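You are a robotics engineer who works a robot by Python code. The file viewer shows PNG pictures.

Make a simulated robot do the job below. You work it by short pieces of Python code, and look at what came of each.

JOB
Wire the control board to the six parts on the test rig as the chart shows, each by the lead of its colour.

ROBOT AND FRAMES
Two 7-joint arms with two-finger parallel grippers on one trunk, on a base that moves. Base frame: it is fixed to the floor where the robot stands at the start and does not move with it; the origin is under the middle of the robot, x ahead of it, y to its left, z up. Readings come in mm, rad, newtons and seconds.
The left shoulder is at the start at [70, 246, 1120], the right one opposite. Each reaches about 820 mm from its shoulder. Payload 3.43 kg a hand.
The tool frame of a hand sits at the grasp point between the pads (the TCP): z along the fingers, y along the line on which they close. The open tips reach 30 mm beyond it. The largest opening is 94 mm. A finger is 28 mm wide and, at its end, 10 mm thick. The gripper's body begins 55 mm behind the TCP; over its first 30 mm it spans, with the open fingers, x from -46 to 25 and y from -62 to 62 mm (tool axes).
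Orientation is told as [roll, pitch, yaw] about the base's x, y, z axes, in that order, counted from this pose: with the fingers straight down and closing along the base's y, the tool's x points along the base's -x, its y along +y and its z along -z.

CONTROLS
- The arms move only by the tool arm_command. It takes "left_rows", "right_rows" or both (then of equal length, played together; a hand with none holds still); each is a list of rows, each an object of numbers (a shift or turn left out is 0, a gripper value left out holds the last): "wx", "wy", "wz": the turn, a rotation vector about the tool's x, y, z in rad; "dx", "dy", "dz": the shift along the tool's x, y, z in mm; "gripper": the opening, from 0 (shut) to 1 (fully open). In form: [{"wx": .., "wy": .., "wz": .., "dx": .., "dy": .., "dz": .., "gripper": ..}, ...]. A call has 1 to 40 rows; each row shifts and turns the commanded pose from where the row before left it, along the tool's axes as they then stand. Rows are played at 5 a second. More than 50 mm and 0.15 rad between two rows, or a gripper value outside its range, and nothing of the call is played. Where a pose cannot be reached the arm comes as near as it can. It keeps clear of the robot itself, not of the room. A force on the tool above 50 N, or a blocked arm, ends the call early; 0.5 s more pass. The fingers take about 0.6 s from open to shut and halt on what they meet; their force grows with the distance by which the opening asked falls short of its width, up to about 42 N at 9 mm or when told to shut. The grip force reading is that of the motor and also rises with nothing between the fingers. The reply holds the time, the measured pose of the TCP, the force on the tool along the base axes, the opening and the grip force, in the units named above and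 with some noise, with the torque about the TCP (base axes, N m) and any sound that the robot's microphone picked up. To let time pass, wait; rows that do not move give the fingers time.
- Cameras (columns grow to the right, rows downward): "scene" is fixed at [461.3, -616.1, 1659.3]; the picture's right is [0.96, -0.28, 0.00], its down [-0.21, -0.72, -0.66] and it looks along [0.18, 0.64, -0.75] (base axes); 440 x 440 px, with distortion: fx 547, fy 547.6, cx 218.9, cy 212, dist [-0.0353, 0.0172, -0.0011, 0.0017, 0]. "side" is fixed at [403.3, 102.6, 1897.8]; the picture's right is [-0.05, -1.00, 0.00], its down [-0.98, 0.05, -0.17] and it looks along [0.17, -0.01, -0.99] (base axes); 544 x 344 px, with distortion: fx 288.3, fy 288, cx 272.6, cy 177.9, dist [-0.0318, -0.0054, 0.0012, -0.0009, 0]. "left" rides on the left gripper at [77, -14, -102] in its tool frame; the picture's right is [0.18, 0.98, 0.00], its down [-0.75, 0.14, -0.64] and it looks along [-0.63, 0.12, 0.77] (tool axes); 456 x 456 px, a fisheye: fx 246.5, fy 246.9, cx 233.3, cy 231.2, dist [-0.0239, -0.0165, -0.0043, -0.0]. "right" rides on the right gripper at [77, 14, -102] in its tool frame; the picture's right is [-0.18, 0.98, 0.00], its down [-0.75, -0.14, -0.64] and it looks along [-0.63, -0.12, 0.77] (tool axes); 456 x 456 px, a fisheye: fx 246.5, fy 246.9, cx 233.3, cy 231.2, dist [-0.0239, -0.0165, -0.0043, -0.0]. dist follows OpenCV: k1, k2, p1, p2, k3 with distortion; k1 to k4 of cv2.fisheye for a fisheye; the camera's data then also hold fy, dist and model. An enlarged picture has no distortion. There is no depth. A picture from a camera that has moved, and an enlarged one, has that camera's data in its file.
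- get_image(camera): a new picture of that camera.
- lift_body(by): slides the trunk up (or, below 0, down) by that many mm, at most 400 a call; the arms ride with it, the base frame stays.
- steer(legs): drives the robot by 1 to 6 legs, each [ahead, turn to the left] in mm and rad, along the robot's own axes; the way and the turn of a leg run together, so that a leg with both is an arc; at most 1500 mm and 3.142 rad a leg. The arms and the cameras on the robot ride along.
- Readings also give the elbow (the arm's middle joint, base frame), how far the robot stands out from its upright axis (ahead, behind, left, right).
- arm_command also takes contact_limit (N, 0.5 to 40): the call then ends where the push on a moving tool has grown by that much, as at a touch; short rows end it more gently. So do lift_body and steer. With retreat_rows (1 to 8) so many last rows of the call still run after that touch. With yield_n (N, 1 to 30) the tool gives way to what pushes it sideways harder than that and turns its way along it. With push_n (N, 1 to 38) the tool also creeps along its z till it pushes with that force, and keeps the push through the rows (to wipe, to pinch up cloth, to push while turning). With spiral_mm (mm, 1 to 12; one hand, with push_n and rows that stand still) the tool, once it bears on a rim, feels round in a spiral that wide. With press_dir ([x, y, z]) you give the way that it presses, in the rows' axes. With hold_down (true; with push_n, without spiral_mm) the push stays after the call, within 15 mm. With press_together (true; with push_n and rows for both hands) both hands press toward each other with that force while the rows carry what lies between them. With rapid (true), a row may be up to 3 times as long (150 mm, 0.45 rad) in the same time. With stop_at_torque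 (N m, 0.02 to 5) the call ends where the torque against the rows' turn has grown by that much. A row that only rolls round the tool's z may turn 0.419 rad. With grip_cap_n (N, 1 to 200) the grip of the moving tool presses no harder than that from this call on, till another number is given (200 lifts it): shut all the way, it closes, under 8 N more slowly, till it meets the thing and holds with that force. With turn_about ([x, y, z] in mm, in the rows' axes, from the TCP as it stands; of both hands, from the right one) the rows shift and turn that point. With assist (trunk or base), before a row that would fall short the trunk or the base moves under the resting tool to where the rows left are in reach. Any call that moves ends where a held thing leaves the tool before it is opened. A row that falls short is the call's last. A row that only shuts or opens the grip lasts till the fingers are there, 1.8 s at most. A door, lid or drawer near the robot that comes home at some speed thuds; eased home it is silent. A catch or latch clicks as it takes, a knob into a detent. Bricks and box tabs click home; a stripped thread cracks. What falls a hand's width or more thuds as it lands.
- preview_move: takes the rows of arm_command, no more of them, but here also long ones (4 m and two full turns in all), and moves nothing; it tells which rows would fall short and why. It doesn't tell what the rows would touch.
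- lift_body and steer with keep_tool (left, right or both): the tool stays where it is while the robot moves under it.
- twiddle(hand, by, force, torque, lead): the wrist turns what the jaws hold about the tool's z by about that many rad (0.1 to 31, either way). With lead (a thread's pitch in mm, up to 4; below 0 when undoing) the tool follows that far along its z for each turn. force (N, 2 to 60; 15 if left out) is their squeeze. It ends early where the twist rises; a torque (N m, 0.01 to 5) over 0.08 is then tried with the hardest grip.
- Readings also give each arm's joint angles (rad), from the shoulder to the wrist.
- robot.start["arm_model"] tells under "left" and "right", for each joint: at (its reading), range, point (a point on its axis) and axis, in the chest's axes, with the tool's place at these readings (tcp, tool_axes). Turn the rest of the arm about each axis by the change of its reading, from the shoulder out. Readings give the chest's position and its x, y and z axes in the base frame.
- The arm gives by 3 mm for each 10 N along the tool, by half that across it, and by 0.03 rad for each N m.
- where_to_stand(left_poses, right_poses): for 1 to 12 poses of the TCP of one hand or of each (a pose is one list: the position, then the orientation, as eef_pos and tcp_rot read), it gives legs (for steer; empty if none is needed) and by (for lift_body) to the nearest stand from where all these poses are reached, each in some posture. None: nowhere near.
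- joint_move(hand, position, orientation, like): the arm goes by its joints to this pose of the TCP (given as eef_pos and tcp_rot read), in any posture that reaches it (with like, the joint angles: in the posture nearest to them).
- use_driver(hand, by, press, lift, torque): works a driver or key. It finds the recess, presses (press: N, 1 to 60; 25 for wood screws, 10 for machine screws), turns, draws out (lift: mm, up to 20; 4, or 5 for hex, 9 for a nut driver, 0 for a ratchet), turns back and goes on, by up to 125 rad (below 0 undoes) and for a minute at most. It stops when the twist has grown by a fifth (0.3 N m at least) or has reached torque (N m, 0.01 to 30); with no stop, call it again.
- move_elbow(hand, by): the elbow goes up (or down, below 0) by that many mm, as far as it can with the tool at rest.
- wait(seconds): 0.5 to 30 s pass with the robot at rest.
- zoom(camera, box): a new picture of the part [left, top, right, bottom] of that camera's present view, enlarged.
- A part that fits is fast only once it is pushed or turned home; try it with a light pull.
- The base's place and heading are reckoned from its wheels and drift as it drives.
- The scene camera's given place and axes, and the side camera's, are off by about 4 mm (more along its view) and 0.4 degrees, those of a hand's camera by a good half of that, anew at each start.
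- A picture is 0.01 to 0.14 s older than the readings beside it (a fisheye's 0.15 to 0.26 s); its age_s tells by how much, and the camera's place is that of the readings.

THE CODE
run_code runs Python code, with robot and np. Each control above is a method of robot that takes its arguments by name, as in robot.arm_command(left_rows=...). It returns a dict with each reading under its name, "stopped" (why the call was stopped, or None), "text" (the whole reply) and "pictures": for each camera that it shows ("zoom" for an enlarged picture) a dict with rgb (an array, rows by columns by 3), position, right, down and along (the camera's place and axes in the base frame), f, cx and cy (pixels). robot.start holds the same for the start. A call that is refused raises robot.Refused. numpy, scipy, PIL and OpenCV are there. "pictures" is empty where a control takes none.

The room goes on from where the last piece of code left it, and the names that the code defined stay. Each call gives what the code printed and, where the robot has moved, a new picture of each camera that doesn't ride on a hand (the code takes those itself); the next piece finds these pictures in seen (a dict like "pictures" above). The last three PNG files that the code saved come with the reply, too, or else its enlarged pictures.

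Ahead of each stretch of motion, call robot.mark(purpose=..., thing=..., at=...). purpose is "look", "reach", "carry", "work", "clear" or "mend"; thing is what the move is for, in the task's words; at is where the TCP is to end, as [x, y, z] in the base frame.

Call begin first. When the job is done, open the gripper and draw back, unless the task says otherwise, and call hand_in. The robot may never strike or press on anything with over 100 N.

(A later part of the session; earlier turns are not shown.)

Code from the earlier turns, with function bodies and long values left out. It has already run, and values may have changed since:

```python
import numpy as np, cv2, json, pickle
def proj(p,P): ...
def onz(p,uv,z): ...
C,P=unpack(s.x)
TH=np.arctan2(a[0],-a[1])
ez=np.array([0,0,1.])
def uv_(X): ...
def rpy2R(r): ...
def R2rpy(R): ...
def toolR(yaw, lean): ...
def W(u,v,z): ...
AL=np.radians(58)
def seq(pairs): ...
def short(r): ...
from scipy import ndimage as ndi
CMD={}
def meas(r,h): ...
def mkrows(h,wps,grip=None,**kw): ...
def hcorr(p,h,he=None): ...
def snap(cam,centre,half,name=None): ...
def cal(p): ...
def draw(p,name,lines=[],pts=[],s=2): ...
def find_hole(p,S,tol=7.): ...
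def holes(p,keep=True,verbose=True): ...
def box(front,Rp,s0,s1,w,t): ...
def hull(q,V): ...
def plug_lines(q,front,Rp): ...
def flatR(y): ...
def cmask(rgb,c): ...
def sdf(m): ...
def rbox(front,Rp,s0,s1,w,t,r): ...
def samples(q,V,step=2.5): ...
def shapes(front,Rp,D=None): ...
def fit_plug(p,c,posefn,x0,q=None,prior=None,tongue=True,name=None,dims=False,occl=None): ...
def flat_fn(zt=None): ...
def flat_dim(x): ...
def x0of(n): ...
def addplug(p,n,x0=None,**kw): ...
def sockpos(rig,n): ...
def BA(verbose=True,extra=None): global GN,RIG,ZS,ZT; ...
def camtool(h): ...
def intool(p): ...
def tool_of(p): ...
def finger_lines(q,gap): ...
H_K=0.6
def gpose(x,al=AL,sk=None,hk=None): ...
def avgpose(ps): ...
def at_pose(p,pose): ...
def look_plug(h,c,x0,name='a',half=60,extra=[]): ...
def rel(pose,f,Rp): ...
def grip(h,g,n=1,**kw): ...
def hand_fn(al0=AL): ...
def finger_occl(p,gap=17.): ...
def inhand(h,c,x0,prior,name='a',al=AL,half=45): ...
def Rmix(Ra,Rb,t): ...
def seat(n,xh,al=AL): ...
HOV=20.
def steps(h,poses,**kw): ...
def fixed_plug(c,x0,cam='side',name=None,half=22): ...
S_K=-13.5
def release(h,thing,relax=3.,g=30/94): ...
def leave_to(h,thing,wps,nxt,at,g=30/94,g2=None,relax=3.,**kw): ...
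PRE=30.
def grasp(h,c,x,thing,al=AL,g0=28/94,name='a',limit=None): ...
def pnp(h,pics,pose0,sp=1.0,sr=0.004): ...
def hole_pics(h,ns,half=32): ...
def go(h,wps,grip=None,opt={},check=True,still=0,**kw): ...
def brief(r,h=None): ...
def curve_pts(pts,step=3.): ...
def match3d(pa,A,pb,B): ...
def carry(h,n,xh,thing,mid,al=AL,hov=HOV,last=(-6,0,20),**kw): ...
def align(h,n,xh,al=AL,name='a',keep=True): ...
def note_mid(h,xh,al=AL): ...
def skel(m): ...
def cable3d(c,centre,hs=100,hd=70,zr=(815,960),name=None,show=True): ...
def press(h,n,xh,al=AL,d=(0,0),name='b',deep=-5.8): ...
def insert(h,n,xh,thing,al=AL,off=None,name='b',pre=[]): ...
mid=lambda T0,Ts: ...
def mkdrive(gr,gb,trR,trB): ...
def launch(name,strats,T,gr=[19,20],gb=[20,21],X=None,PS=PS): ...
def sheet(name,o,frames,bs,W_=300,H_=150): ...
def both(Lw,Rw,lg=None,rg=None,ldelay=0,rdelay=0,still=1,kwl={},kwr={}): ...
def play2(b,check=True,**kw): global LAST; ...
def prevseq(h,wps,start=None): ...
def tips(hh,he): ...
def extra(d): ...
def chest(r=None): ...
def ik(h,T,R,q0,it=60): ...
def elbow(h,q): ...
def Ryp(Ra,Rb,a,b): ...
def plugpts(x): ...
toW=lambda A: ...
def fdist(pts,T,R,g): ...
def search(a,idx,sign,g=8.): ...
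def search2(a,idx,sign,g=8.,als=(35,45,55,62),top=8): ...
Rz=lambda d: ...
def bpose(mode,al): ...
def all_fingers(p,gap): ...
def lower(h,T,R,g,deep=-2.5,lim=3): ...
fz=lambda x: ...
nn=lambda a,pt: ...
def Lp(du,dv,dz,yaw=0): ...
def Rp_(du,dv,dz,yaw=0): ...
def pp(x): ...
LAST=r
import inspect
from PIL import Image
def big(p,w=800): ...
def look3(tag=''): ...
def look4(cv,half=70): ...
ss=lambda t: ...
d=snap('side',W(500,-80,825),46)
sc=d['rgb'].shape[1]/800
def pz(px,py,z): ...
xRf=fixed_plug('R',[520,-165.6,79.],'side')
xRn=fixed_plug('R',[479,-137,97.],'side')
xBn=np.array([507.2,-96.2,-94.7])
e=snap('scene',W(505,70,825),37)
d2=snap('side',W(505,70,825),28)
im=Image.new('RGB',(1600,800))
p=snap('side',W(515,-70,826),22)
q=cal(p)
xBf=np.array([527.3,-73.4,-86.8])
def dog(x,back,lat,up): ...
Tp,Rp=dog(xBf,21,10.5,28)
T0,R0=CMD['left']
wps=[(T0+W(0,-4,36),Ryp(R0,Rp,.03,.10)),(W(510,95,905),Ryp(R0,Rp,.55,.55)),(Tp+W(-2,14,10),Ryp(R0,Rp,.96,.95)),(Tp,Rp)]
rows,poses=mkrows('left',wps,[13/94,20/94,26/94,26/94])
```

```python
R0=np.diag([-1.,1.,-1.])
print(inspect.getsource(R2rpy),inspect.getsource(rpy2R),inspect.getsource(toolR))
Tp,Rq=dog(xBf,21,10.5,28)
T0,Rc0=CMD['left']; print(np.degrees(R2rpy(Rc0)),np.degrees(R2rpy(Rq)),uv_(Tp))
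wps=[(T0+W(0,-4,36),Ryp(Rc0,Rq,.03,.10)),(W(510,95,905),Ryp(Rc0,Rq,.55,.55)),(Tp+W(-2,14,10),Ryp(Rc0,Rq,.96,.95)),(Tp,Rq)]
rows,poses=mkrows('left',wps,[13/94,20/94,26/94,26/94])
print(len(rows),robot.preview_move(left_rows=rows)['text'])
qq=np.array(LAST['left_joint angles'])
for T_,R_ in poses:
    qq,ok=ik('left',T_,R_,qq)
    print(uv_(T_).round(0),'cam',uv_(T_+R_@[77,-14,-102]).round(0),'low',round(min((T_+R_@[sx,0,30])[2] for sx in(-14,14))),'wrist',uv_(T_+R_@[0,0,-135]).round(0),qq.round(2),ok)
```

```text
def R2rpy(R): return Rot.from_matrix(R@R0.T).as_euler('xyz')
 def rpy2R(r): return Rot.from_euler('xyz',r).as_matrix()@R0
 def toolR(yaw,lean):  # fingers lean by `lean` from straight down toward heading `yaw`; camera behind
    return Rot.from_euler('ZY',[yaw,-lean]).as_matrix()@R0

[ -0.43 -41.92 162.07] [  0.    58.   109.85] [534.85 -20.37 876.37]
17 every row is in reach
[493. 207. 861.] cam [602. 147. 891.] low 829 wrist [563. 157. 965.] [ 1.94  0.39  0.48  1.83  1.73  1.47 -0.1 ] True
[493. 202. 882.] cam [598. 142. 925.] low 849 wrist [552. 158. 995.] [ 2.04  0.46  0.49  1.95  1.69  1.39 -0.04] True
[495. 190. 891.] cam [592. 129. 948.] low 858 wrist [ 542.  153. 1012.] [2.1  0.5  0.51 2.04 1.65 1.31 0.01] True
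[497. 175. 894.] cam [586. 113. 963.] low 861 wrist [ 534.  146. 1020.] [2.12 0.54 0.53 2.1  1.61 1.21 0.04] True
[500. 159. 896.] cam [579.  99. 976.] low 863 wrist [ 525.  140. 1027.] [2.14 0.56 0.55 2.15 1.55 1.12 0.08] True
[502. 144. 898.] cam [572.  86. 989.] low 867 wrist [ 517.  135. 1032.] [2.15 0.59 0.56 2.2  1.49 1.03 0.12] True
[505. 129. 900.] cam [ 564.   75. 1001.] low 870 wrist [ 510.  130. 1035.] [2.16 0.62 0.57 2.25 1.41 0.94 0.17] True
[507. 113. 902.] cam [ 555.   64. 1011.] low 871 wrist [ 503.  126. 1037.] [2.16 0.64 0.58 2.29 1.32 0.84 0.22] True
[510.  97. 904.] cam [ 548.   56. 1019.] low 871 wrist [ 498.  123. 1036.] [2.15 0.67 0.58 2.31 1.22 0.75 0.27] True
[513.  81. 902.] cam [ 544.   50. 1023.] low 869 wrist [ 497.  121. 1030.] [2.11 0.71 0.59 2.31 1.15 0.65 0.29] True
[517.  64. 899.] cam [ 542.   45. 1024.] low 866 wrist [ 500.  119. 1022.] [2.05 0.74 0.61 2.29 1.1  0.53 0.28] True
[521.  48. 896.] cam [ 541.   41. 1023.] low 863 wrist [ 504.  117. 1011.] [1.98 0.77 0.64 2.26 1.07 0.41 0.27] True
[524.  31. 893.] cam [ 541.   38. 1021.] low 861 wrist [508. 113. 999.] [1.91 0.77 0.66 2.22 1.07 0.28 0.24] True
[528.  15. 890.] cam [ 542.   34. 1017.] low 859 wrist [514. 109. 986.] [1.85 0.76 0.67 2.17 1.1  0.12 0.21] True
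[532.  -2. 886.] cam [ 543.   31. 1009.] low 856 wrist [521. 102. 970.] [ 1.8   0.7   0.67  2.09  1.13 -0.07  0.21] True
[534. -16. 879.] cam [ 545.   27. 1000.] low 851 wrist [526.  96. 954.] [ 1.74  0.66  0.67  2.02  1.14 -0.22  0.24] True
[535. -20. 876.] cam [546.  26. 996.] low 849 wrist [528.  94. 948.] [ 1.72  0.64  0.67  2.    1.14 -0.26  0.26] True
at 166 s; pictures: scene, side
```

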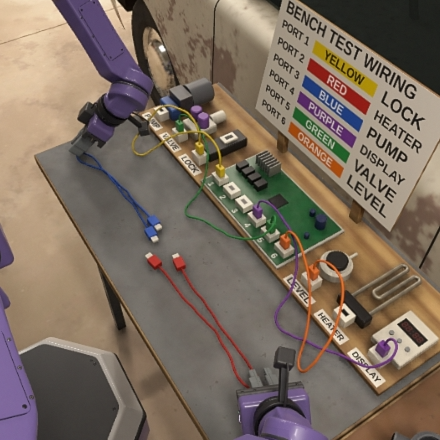

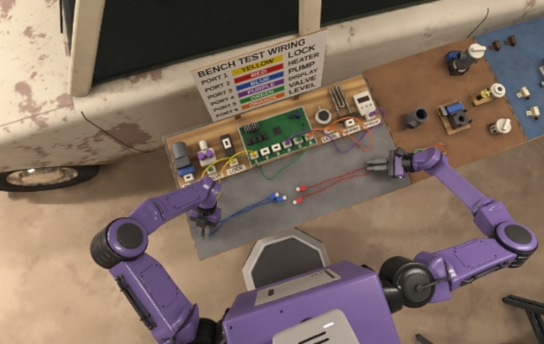

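```python
robot.mark(purpose='reach',thing='far plug of the blue lead',at=[float(x) for x in gpose(xBf)[0]])
r=go('left',wps,grip=[13/94,20/94,26/94,26/94],still=1)
p=snap('left',W(520,-62,826),62); pose=avgpose([tool_of(p),meas(LAST,'left')]); CMD['left']=pose; q=at_pose(p,pose)
print('cam',uv_(tool_of(p)[0]),'read',uv_(meas(LAST,'left')[0]))
def polymask(q,x,shape,grow=6):
    m=np.zeros(shape[:2],np.uint8)
    for V in shapes(*flat_fn()(x)): cv2.fillPoly(m,[hull(q,V).astype(np.int32)],1)
    return ndi.binary_dilation(m>0,iterations=grow)
xBf,e_,fr=fit_plug(p,'B',flat_fn(),xBf,q=q,occl=polymask(q,xBn,p['rgb'].shape)); print(xBf,e_,fr)
Tl,Rl=dog(xBf,21,10.5,1.)
def foot(T,R,g):
    return [np.array([proj(q,T+R@[-14,s*y,30]+dz*ez) for y,dz in((g/2,0),(g/2+10,0),(g/2+10,5),(g/2,5))]) for s in(-1,1)]
draw(p,'a',lines=[hull(q,V) for x_ in(xBf,xBn) for V in shapes(*flat_fn()(x_))]+foot(Tl,Rl,26))
```

```text
left uvz [534.88 -22.54 875.  ] rpy [ -0.3  58.  109.7] F [-0.   0.6 -0.7] gap 25.3 0.0 q [ 1.7   0.65  0.69  2.    1.12 -0.25  0.26] t 170.3 chest z 1204.9
rows 18 err [ 0.03 -2.17 -1.37] [ 0.01 -0.16  0.05]
cam [536.28 -22.12 874.29] read [534.88 -22.54 875.  ]
[527.43 -72.83 -88.26] 0.11719596399868175 0.7647058823529411
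at 170 s; pictures: scene, side, a.png
```

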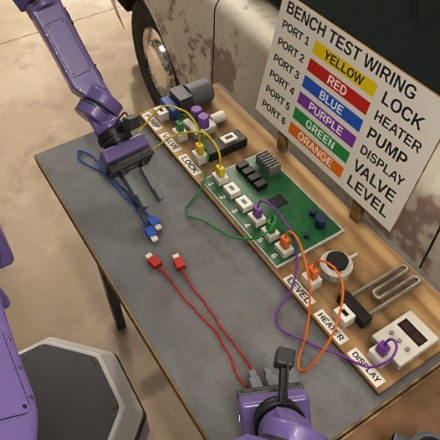

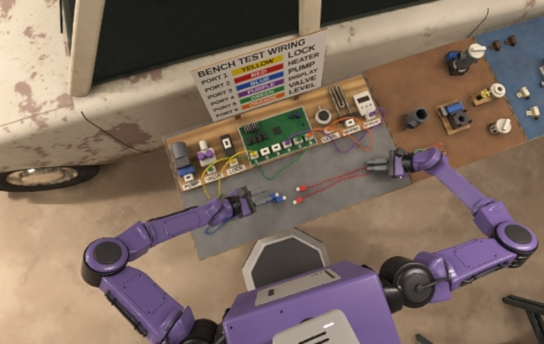

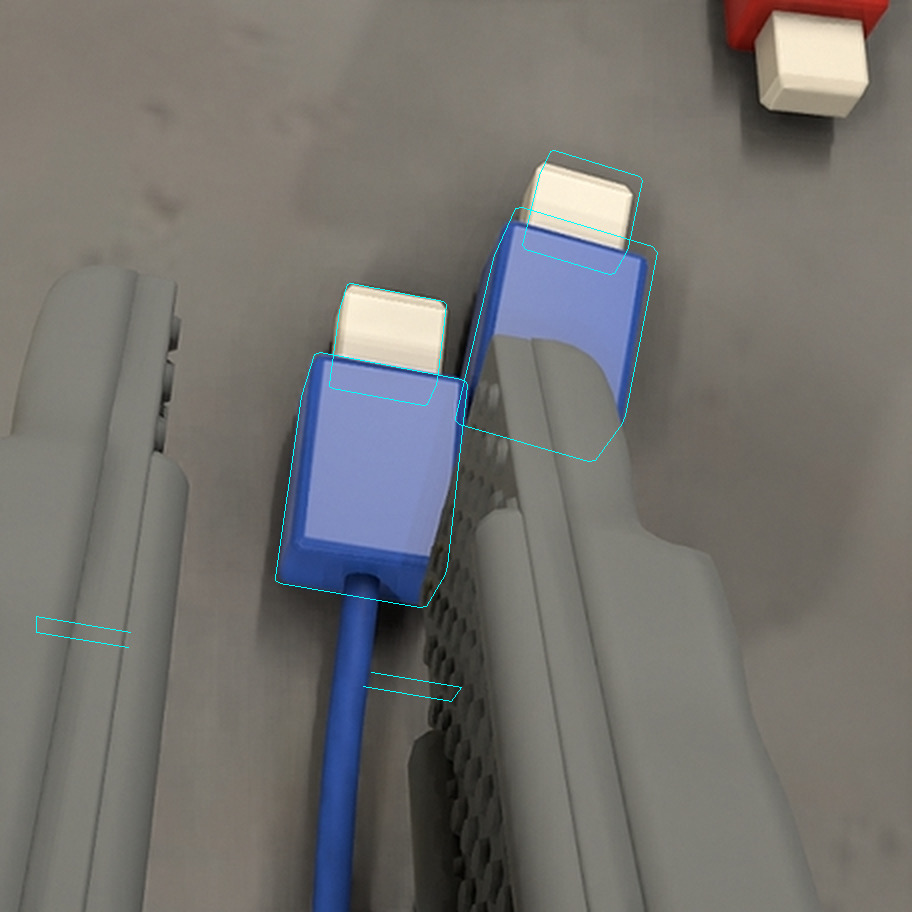

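```python
xBf=np.array([527.4,-73.0,-87.6])
robot.mark(purpose='reach',thing='far plug of the blue lead',at=[float(x) for x in gpose(xBf)[0]])
poses=[dog(xBf,21,9.5,u_) for u_ in(20,12,6,2.2)]+[dog(xBf,21,7.5,1.0),dog(xBf,20.5,3,0.8),dog(xBf,19.5,0,0.8)]
r=steps('left',poses,contact_limit=4); print(r['stopped'])
p=snap('left',W(520,-62,826),70); pose=avgpose([tool_of(p),meas(LAST,'left')]); q=at_pose(p,pose)
print('cam',uv_(tool_of(p)[0]),'read',uv_(meas(LAST,'left')[0]),'cmd',uv_(CMD['left'][0]))
draw(p,'a',lines=[hull(q,V) for x_ in(xBf,xBn) for V in shapes(*flat_fn()(x_))])
f_=snap('scene',W(515,-60,825),37); big(f_).save('b.png')
```

```text
left uvz [525.56 -20.9  849.6 ] rpy [  0.3  57.8 109.3] F [0.9 0.9 0.9] gap 25.3 0.1 q [ 1.63  0.64  0.7   1.96  1.11 -0.26  0.22] t 172.3 chest z 1205.0
None
cam [526.31 -20.24 850.06] read [525.56 -20.9  849.6 ] cmd [525.26 -22.02 849.17]
at 172 s; pictures: scene, side, a.png, b.png
```

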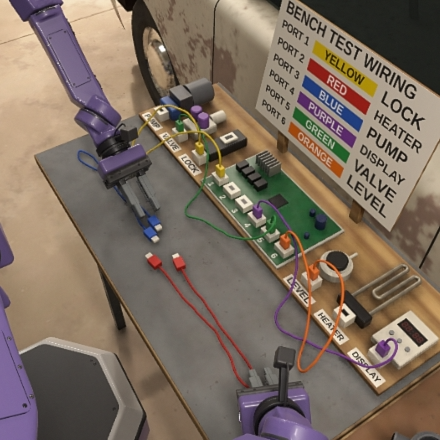

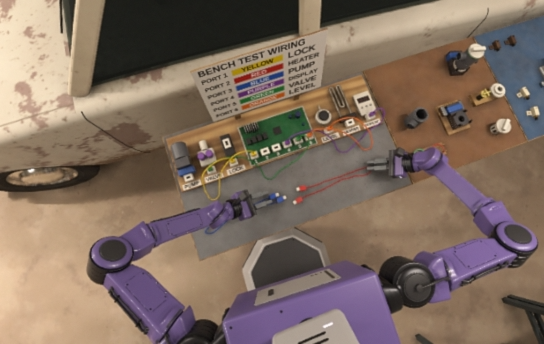

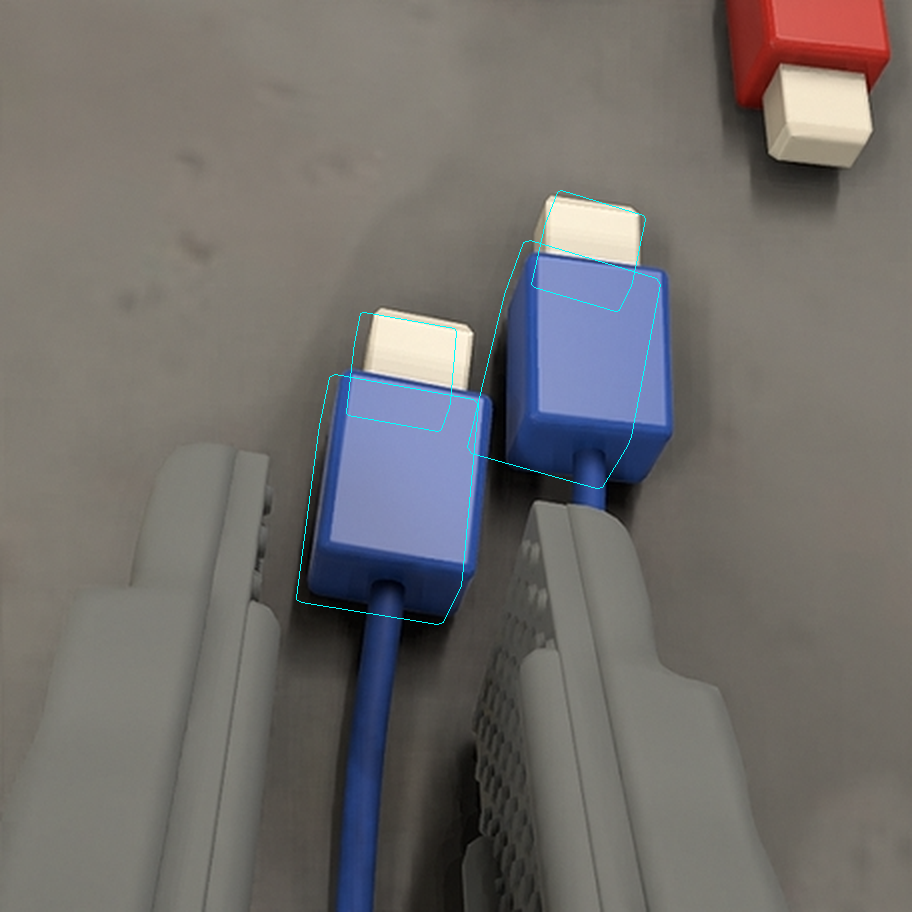

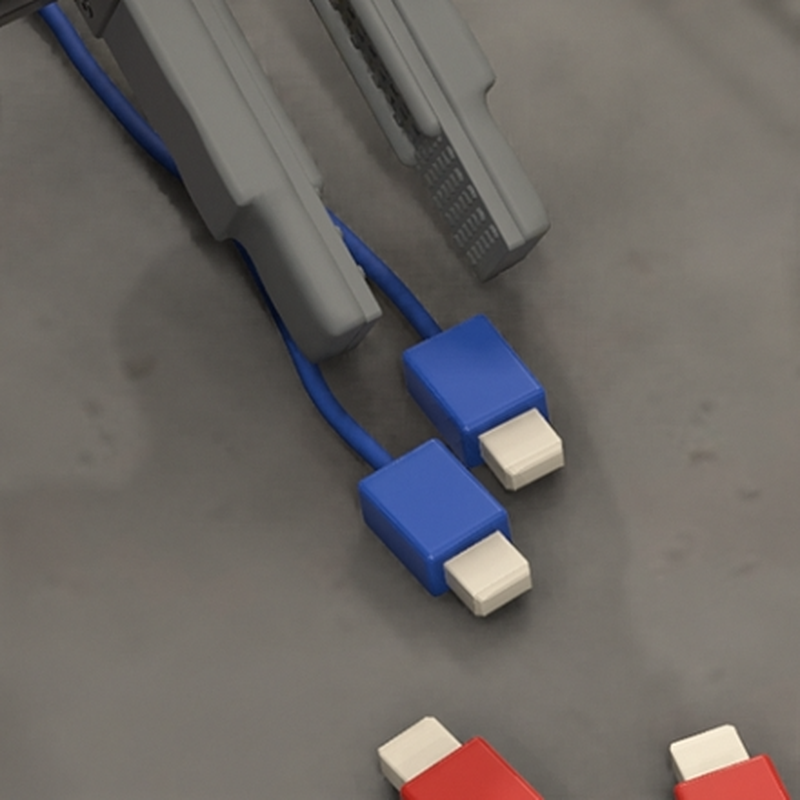

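```python
CMD['left']=avgpose([tool_of(p),meas(LAST,'left'),CMD['left']]); q=at_pose(p,CMD['left'])
xBf,e_,fr=fit_plug(p,'B',flat_fn(),xBf+[-1.3,-.5,0],q=q); print(xBf,e_,fr)
assert fr>.7 and np.abs(xBf[:2]-[526,-73.5]).max()<3
def after_grasp(h,c,x,r,name='a',al=AL):
    T,R=gpose(x,al)
    full=robot.get_image(camera=h)['pictures'][h]; full['cam']=h
    zs=[tool_of(full)[0][2],meas(r,h)[0][2],T[2]]; dn=T[2]-np.mean(zs); print('z',np.round(zs,1),'dn',round(dn,2))
    pose=avgpose([tool_of(full),meas(r,h),(T,R)]); CMD[h]=pose
    a=np.array([np.cos(TH+np.radians(x[2])),np.sin(TH+np.radians(x[2])),0]); lean=np.arctan2(pose[1][:,2]@a,-pose[1][2,2]); dp=np.degrees(lean-al); print('lean err',round(dp,2))
    dn+=31.5*np.radians(-dp)
    return inhand(h,c,[0,0,dn,dp,0,0],[2,1,.05,.15,1,.3],name=name,al=al)
robot.mark(purpose='reach',thing='far plug of the blue lead',at=[float(x) for x in gpose(xBf)[0]])
poses=[dog(xBf,15,0,.8),dog(xBf,9,0,.7),dog(xBf,3.5,0,.4),dog(xBf,0,0,0),dog(xBf,0,0,0)]
r=steps('left',poses,contact_limit=4); print(r['stopped'])
p=snap('left',W(520,-62,826),70); big(p).save('c.png')
if not r['stopped']:
    r=grip('left',0); xh=after_grasp('left','B',xBf,r)
f_=snap('scene',W(515,-60,825),37); big(f_).save('b.png')
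```

```text
[525.7  -74.82 -88.47] 0.15332006874469173 0.9811320754716981
left uvz [524.2  -27.18 849.1 ] rpy [  1.1  58.  109.3] F [-0.3  0.2 -0.3] gap 25.4 0.0 q [ 1.62  0.62  0.7   1.95  1.11 -0.27  0.23] t 173.5 chest z 1204.9
["stopped in row 3 (left hand): the force on the tool changed by as much as was asked; the commanded pose now lies on the row's line, as far along as the tool got"]
stopped in row 3 (left hand): the force on the tool changed by as much as was asked; the commanded pose now lies on the row's line, as far along as the tool got
at 174 s; pictures: scene, side, c.png, b.png
```

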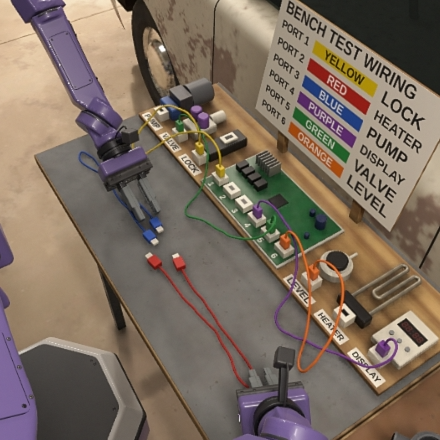

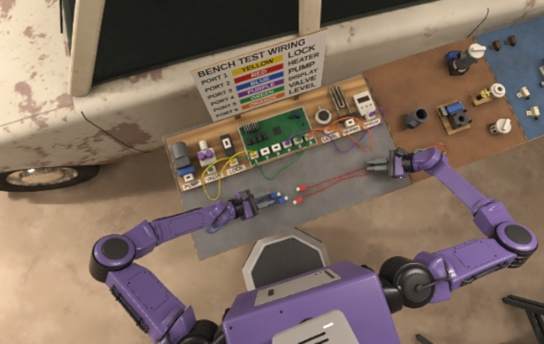

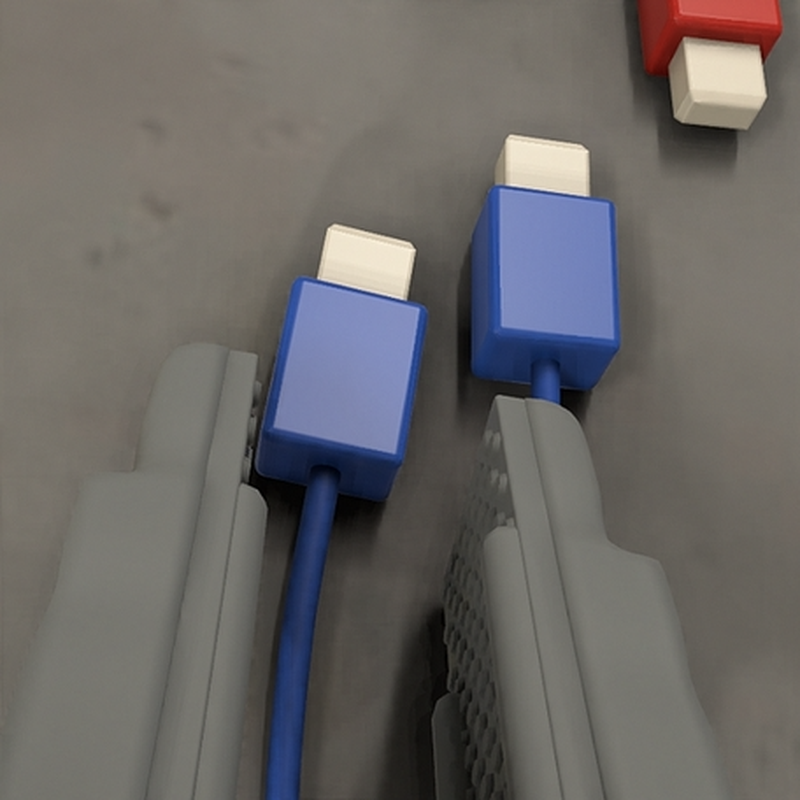

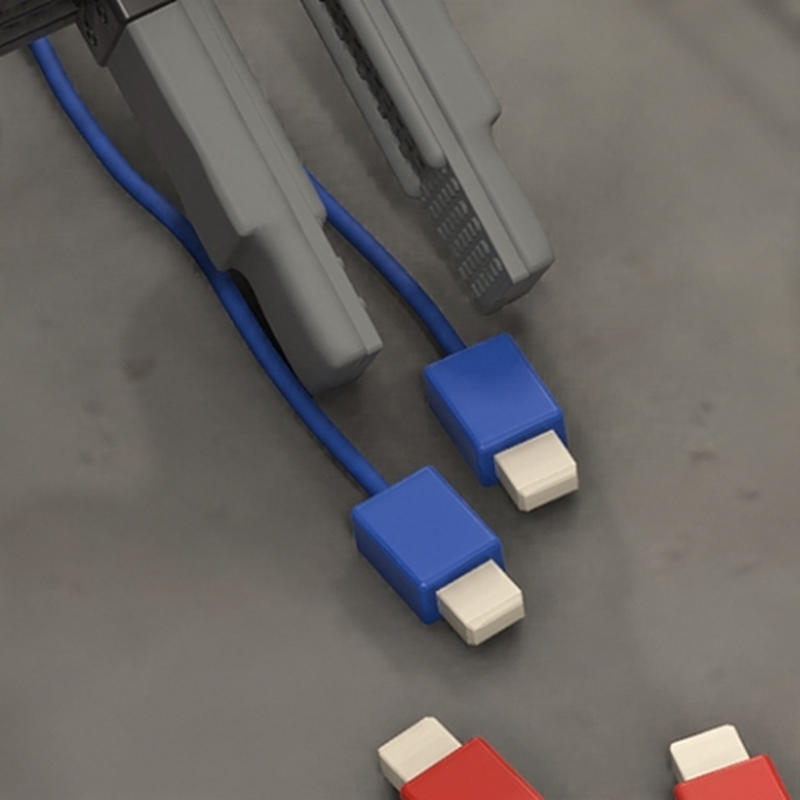

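```python
p=snap('left',W(520,-66,826),70)
CMD['left']=avgpose([tool_of(p),meas(LAST,'left')]); q=at_pose(p,CMD['left'])
print('cam',uv_(tool_of(p)[0]),'read',uv_(meas(LAST,'left')[0]))
xBf,e_,fr=fit_plug(p,'B',flat_fn(),np.array([526,-80,-91.]),q=q); print(xBf,e_,fr)
xBn,e_,fr=fit_plug(p,'B',flat_fn(),np.array([503,-102,-85.]),q=q); print(xBn,e_,fr)
draw(p,'a',lines=[hull(q,V) for x_ in(xBf,xBn) for V in shapes(*flat_fn()(x_))])
print(uv_(gpose(xBf)[0]))
d=snap('side',W(515,-60,826),24); big(d,1000).save('b.png')
d3=snap('right',W(515,-60,826),38); big(d3).save('c.png')
```

```text
cam [524.61 -26.5  848.94] read [524.2  -27.18 849.1 ]
[527.38 -79.28 -92.13] 0.19243209275175388 0.9814814814814815
[ 503.58 -100.71  -85.28] 0.10167684904532466 0.9326923076923077
[528.55 -47.78 848.37]
at 174 s; pictures: a.png, b.png, c.png
```

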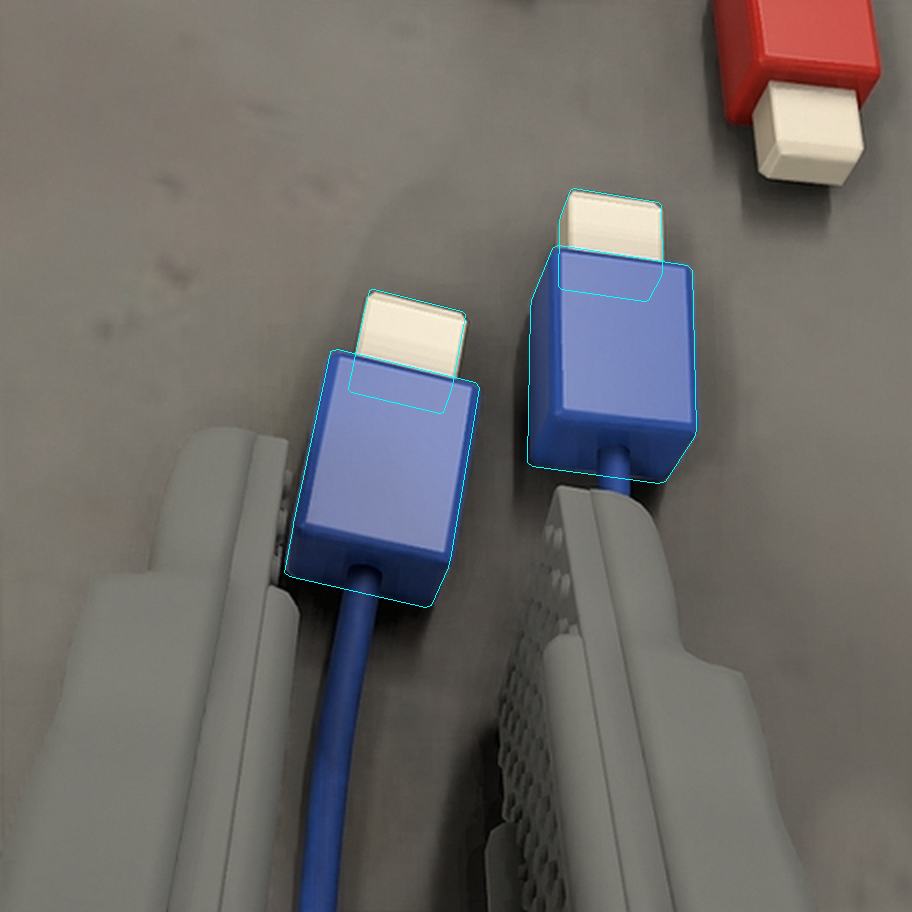

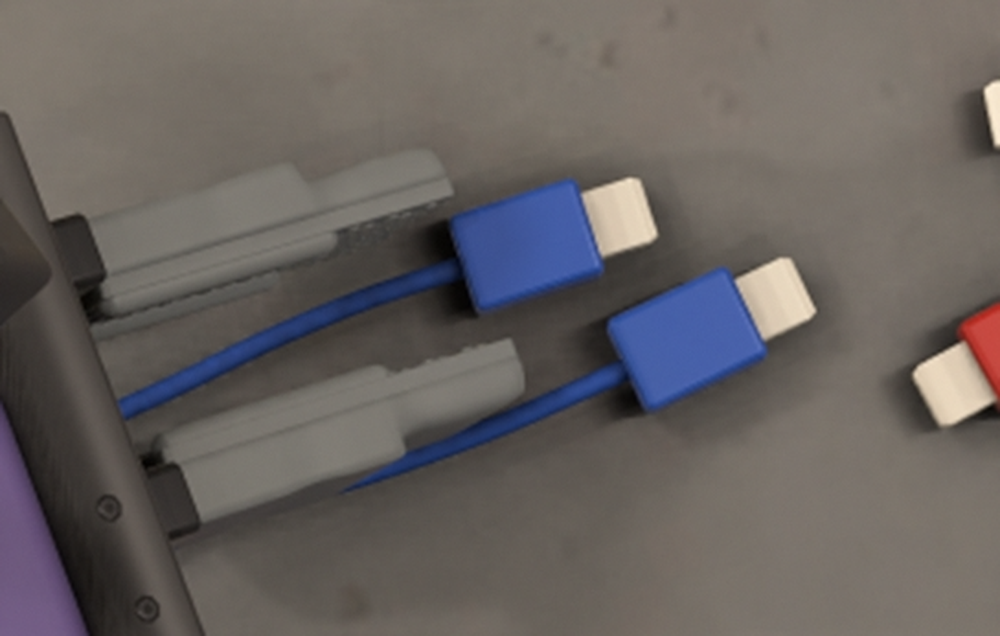

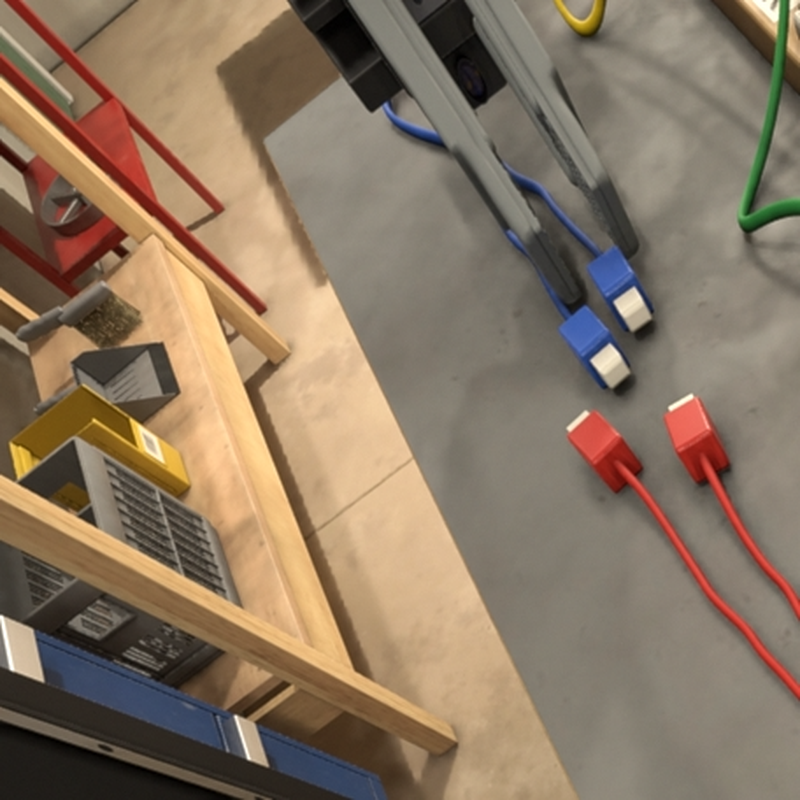

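```python
robot.mark(purpose='reach',thing='far plug of the blue lead',at=[float(x) for x in gpose(xBf)[0]])
t1=dog(xBf,19.5,-1.2,1.6); t1=(t1[0],Rmix(CMD['left'][1],t1[1],.7))
poses=[t1,dog(xBf,15,0,1.8),dog(xBf,9,0,1.6),dog(xBf,3.5,0,1.),dog(xBf,0,0,0),dog(xBf,0,0,0)]
r=steps('left',poses,contact_limit=4); print(r['stopped'])
p=snap('left',W(520,-70,826),70); big(p).save('c.png')
if not r['stopped']:
    r=grip('left',0); xh=after_grasp('left','B',xBf,r)
f_=snap('scene',W(515,-60,825),37); big(f_).save('b.png')
```

```text
left uvz [527.15 -47.68 851.2 ] rpy [ -1.1  58.1 103.5] F [-0.4  0.2  0.1] gap 25.4 0.1 q [ 1.64  0.51  0.68  1.89  1.09 -0.32  0.3 ] t 175.1 chest z 1204.9
None
left uvz [527.22 -47.81 851.3 ] rpy [ -1.2  58.1 103.5] F [ 0.5 -0.5  0.9] gap 16.8 42.0 q [ 1.64  0.51  0.68  1.89  1.09 -0.32  0.3 ] t 175.6 chest z 1204.9
z [849.3 851.3 848.4] dn -1.3
lean err 0.1
in hand [ 0.8   0.09 -1.36  0.11  0.    0.01] 0.11 0.92
at 176 s; pictures: scene, side, c.png, a.png, b.png
```

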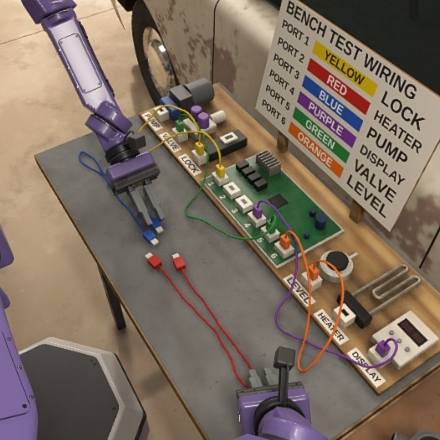

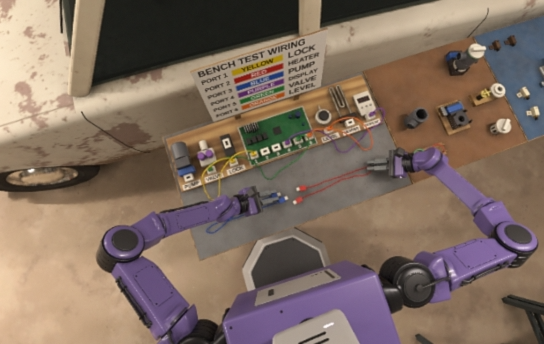

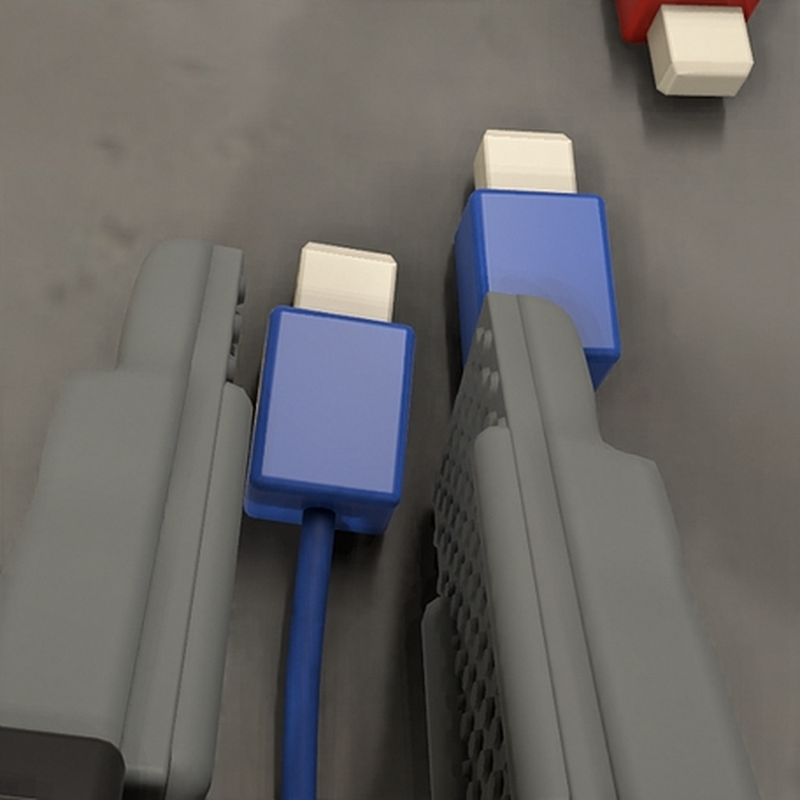

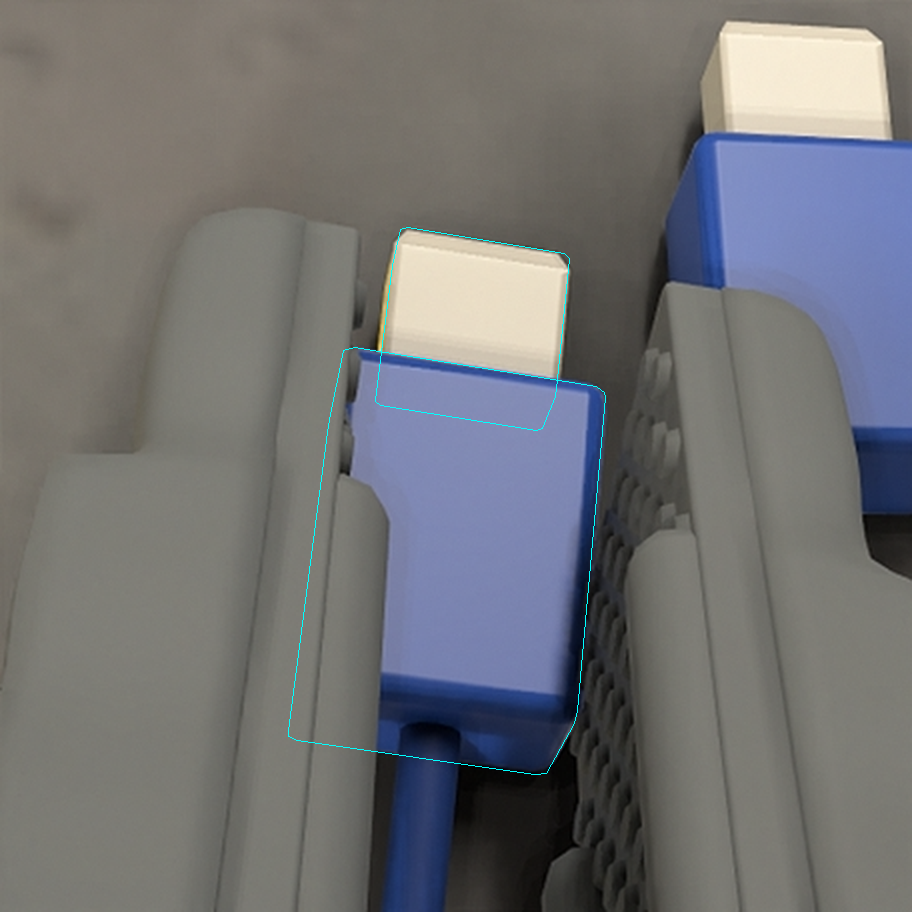

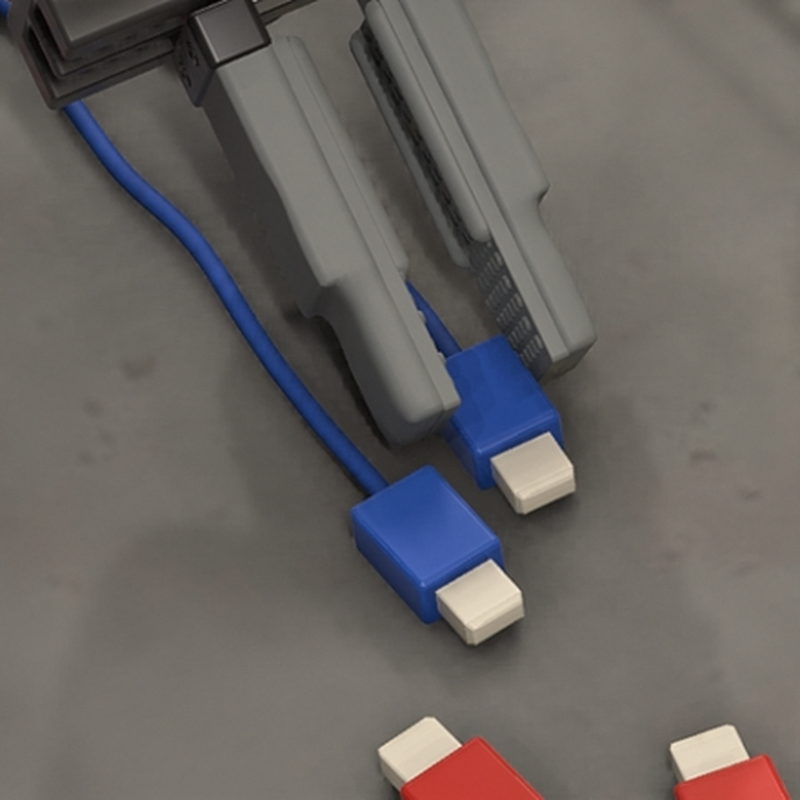

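```python
Ts,Rs=seat('PUMP',xh); T0,Rc0=CMD['left']; print(uv_(Ts),np.degrees(R2rpy(Rs)),np.degrees(R2rpy(Rc0)))
wps=[(T0+W(3,8,42),Ryp(Rc0,Rs,.03,.06)),(W(560,100,935),Ryp(Rc0,Rs,.35,.35)),(Ts+W(-45,4,66),Ryp(Rc0,Rs,.8,.8)),(Ts+W(0,1,50),Rs),(Ts+18*ez,Rs)]
rows,poses=mkrows('left',wps)
print(len(rows),robot.preview_move(left_rows=rows)['text'])
qq=np.array(LAST['left_joint angles']); f_,Rp=hand_fn(AL)(xh)
for T_,R_ in poses:
    qq,ok=ik('left',T_,R_,qq)
    print(uv_(T_).round(0),'tip',uv_(T_+R_@(f_+11*Rp[:,0])).round(0),'cam',uv_(T_+R_@[77,-14,-102]).round(0),qq.round(2),ok)
try:
    Y=cable3d('Y',W(660,90,890),75,50,name='a'); print(np.array([uv_(y) for y in Y[::max(1,len(Y)//40)]]).round(0))
except Exception as ex: print('ERR',ex)
```

```text
[670.14 207.96 886.33] [  0.   -31.89  16.59] [ -0.84  58.1  103.8 ]
19 every row is in reach
[529. -44. 862.] tip [527. -87. 837.] cam [544.  -3. 982.] [ 1.72  0.48  0.64  1.91  1.08 -0.33  0.37] True
[533. -31. 889.] tip [529. -71. 860.] cam [ 548.    0. 1013.] [ 1.94  0.39  0.52  1.97  1.04 -0.38  0.54] True
[538.  -5. 902.] tip [532. -42. 870.] cam [ 552.   13. 1029.] [ 2.1   0.29  0.39  1.98  0.97 -0.5   0.69] True
[544.  23. 911.] tip [535. -10. 876.] cam [ 556.   29. 1039.] [ 2.2   0.21  0.29  1.98  0.9  -0.61  0.79] True
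[550.  52. 920.] tip [539.  23. 882.] cam [ 558.   45. 1048.] [ 2.28  0.13  0.21  1.97  0.83 -0.7   0.85] True
[556.  79. 928.] tip [543.  54. 887.] cam [ 558.   61. 1056.] [ 2.34  0.07  0.15  1.96  0.77 -0.78  0.88] True
[563. 102. 935.] tip [550.  82. 891.] cam [ 557.   74. 1060.] [ 2.39  0.02  0.1   1.95  0.7  -0.81  0.86] True
[571. 120. 938.] tip [561. 104. 893.] cam [ 554.   85. 1060.] [ 2.42 -0.01  0.08  1.96  0.64 -0.78  0.81] True
[580. 135. 940.] tip [572. 122. 893.] cam [ 550.   95. 1059.] [ 2.45 -0.05  0.05  1.97  0.59 -0.73  0.73] True
[589. 150. 943.] tip [584. 141. 895.] cam [ 546.  107. 1056.] [ 2.47 -0.07  0.03  1.99  0.53 -0.66  0.65] True
[598. 166. 945.] tip [596. 160. 896.] cam [ 542.  120. 1051.] [ 2.49 -0.1   0.01  2.01  0.46 -0.58  0.57] True
[607. 181. 948.] tip [608. 179. 898.] cam [ 539.  135. 1046.] [ 2.51 -0.12 -0.01  2.03  0.4  -0.48  0.47] True
[616. 196. 950.] tip [621. 196. 901.] cam [ 536.  151. 1040.] [ 2.52 -0.13 -0.02  2.06  0.33 -0.38  0.38] True
[626. 208. 951.] tip [635. 210. 902.] cam [ 535.  166. 1031.] [ 2.52 -0.13 -0.04  2.08  0.26 -0.25  0.28] True
[639. 211. 947.] tip [653. 213. 900.] cam [ 538.  176. 1018.] [ 2.51 -0.1  -0.03  2.09  0.18 -0.1   0.18] True
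[653. 210. 942.] tip [671. 212. 896.] cam [ 542.  184. 1002.] [ 2.47 -0.06 -0.02  2.1   0.09  0.07  0.07] True
[665. 209. 932.] tip [687. 210. 888.] cam [548. 191. 983.] [ 2.42 -0.03 -0.02  2.09 -0.01  0.21 -0.01] True
[669. 208. 913.] tip [693. 208. 870.] cam [550. 194. 960.] [ 2.35 -0.01 -0.02  2.06 -0.05  0.3  -0.05] True
[670. 208. 904.] tip [694. 208. 861.] cam [551. 194. 950.] [ 2.32 -0.01 -0.02  2.05 -0.07  0.33 -0.06] True
v 150.0 [(705, 819), (665, 910)]
v 135.0 [(709, 829), (676, 921)]
v 120.0 [(683, 924)]
v 105.0 [(688, 927), (641, 856), (604, 922)]
v 90.0 [(713, 861), (693, 928), (658, 874), (628, 958)]
v 75.0 [(712, 872), (699, 917), (696, 927), (672, 889)]
v 60.0 [(712, 883), (704, 898), (694, 933), (682, 899)]
v 45.0 [(696, 914), (689, 940)]
v 15.0 [(698, 917)]
v 0.0 [(723, 838), (701, 915)]
v -15.0 [(708, 889), (713, 869), (701, 913), (696, 928)]
v -30.0 [(701, 904), (691, 935)]
ERR matmul: Input operand 1 has a mismatch in its core dimension 0, with gufunc signature (n?,k),(k,m?)->(n?,m?) (size 3 is different from 4)
at 176 s; pictures: scene, side, a1.png, a2.png
```

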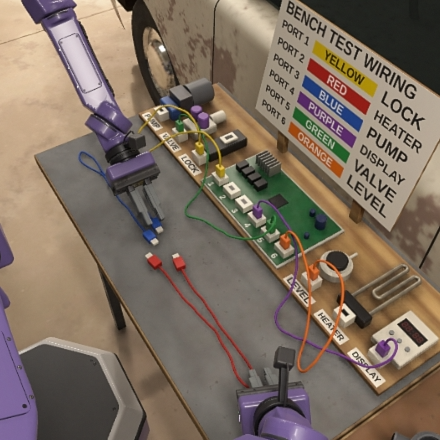

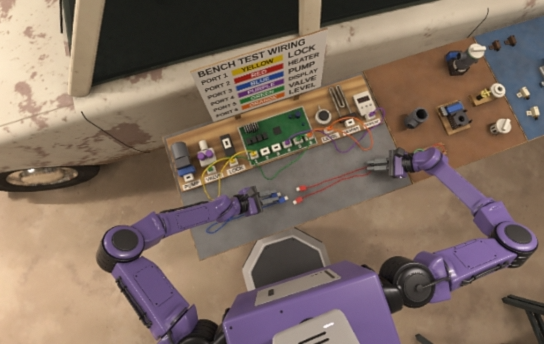

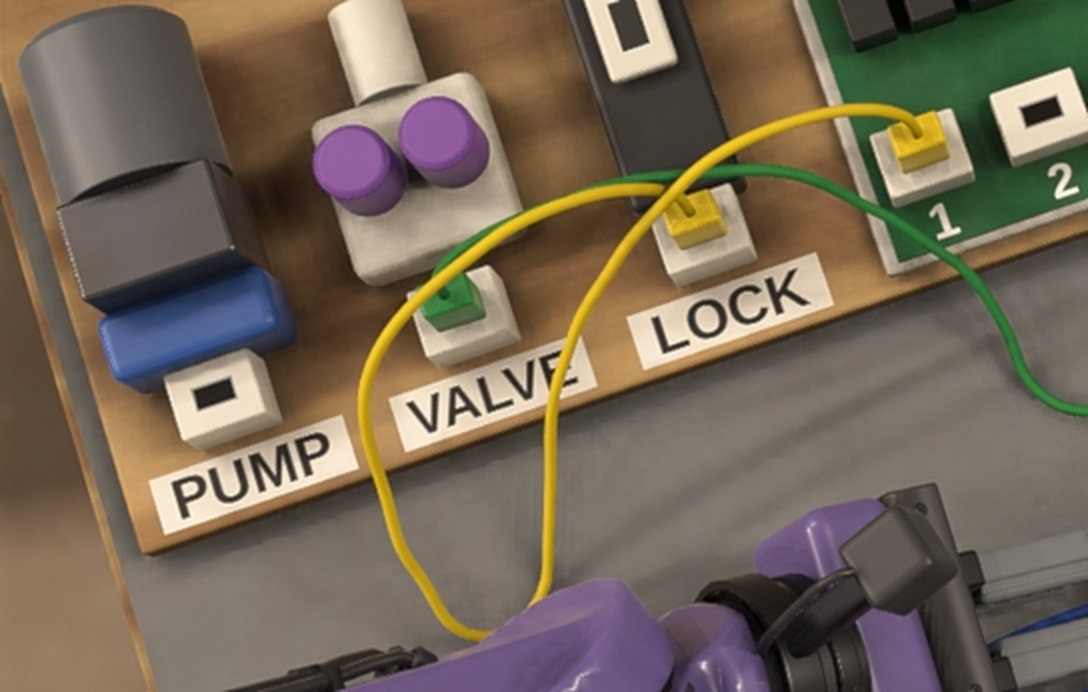

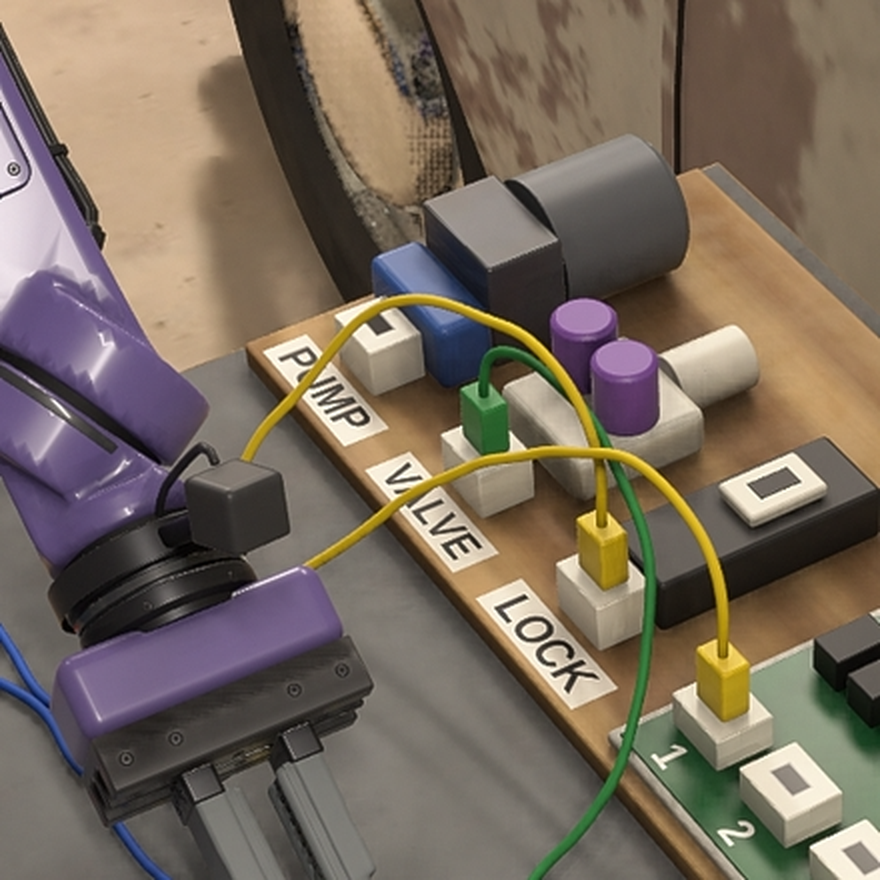

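```python
robot.mark(purpose='carry',thing='blue lead plug to the PUMP socket',at=[float(a) for a in Ts])
r=go('left',wps,still=2)
xh2=inhand('left','B',xh,[2,1,.05,.15,1,.3],name='c')
ok=align('left','PUMP',xh2); print(ok)
f_=snap('scene',P['PUMP']+20*ez,37); big(f_).save('b.png')
```

```text
left uvz [670.85 206.6  906.  ] rpy [  0.2 -31.9  16.2] F [-0.8  0.1  1.5] gap 16.8 42.8 q [ 2.32 -0.02 -0.02  2.05 -0.08  0.33 -0.04] t 179.9 chest z 1205.1
rows 21 err [ 0.72 -1.37  1.67] [ 0.19  0.03 -0.32]
in hand [ 0.94 -0.06 -1.36  0.11 -0.33 -0.01] 0.16 0.72
no hole PUMP None
cam [670.86 207.59 904.93] read [670.85 206.6  906.  ] cmd [670.14 207.96 904.33]
pnp [] shift [0. 0. 0.] [0. 0. 0.] rms None
tip - socket [ 0.69 -0.65  7.98] axis [  -0.07    0.91 -100.  ]
False
at 180 s; pictures: scene, side, c.png, a.png, b.png
```

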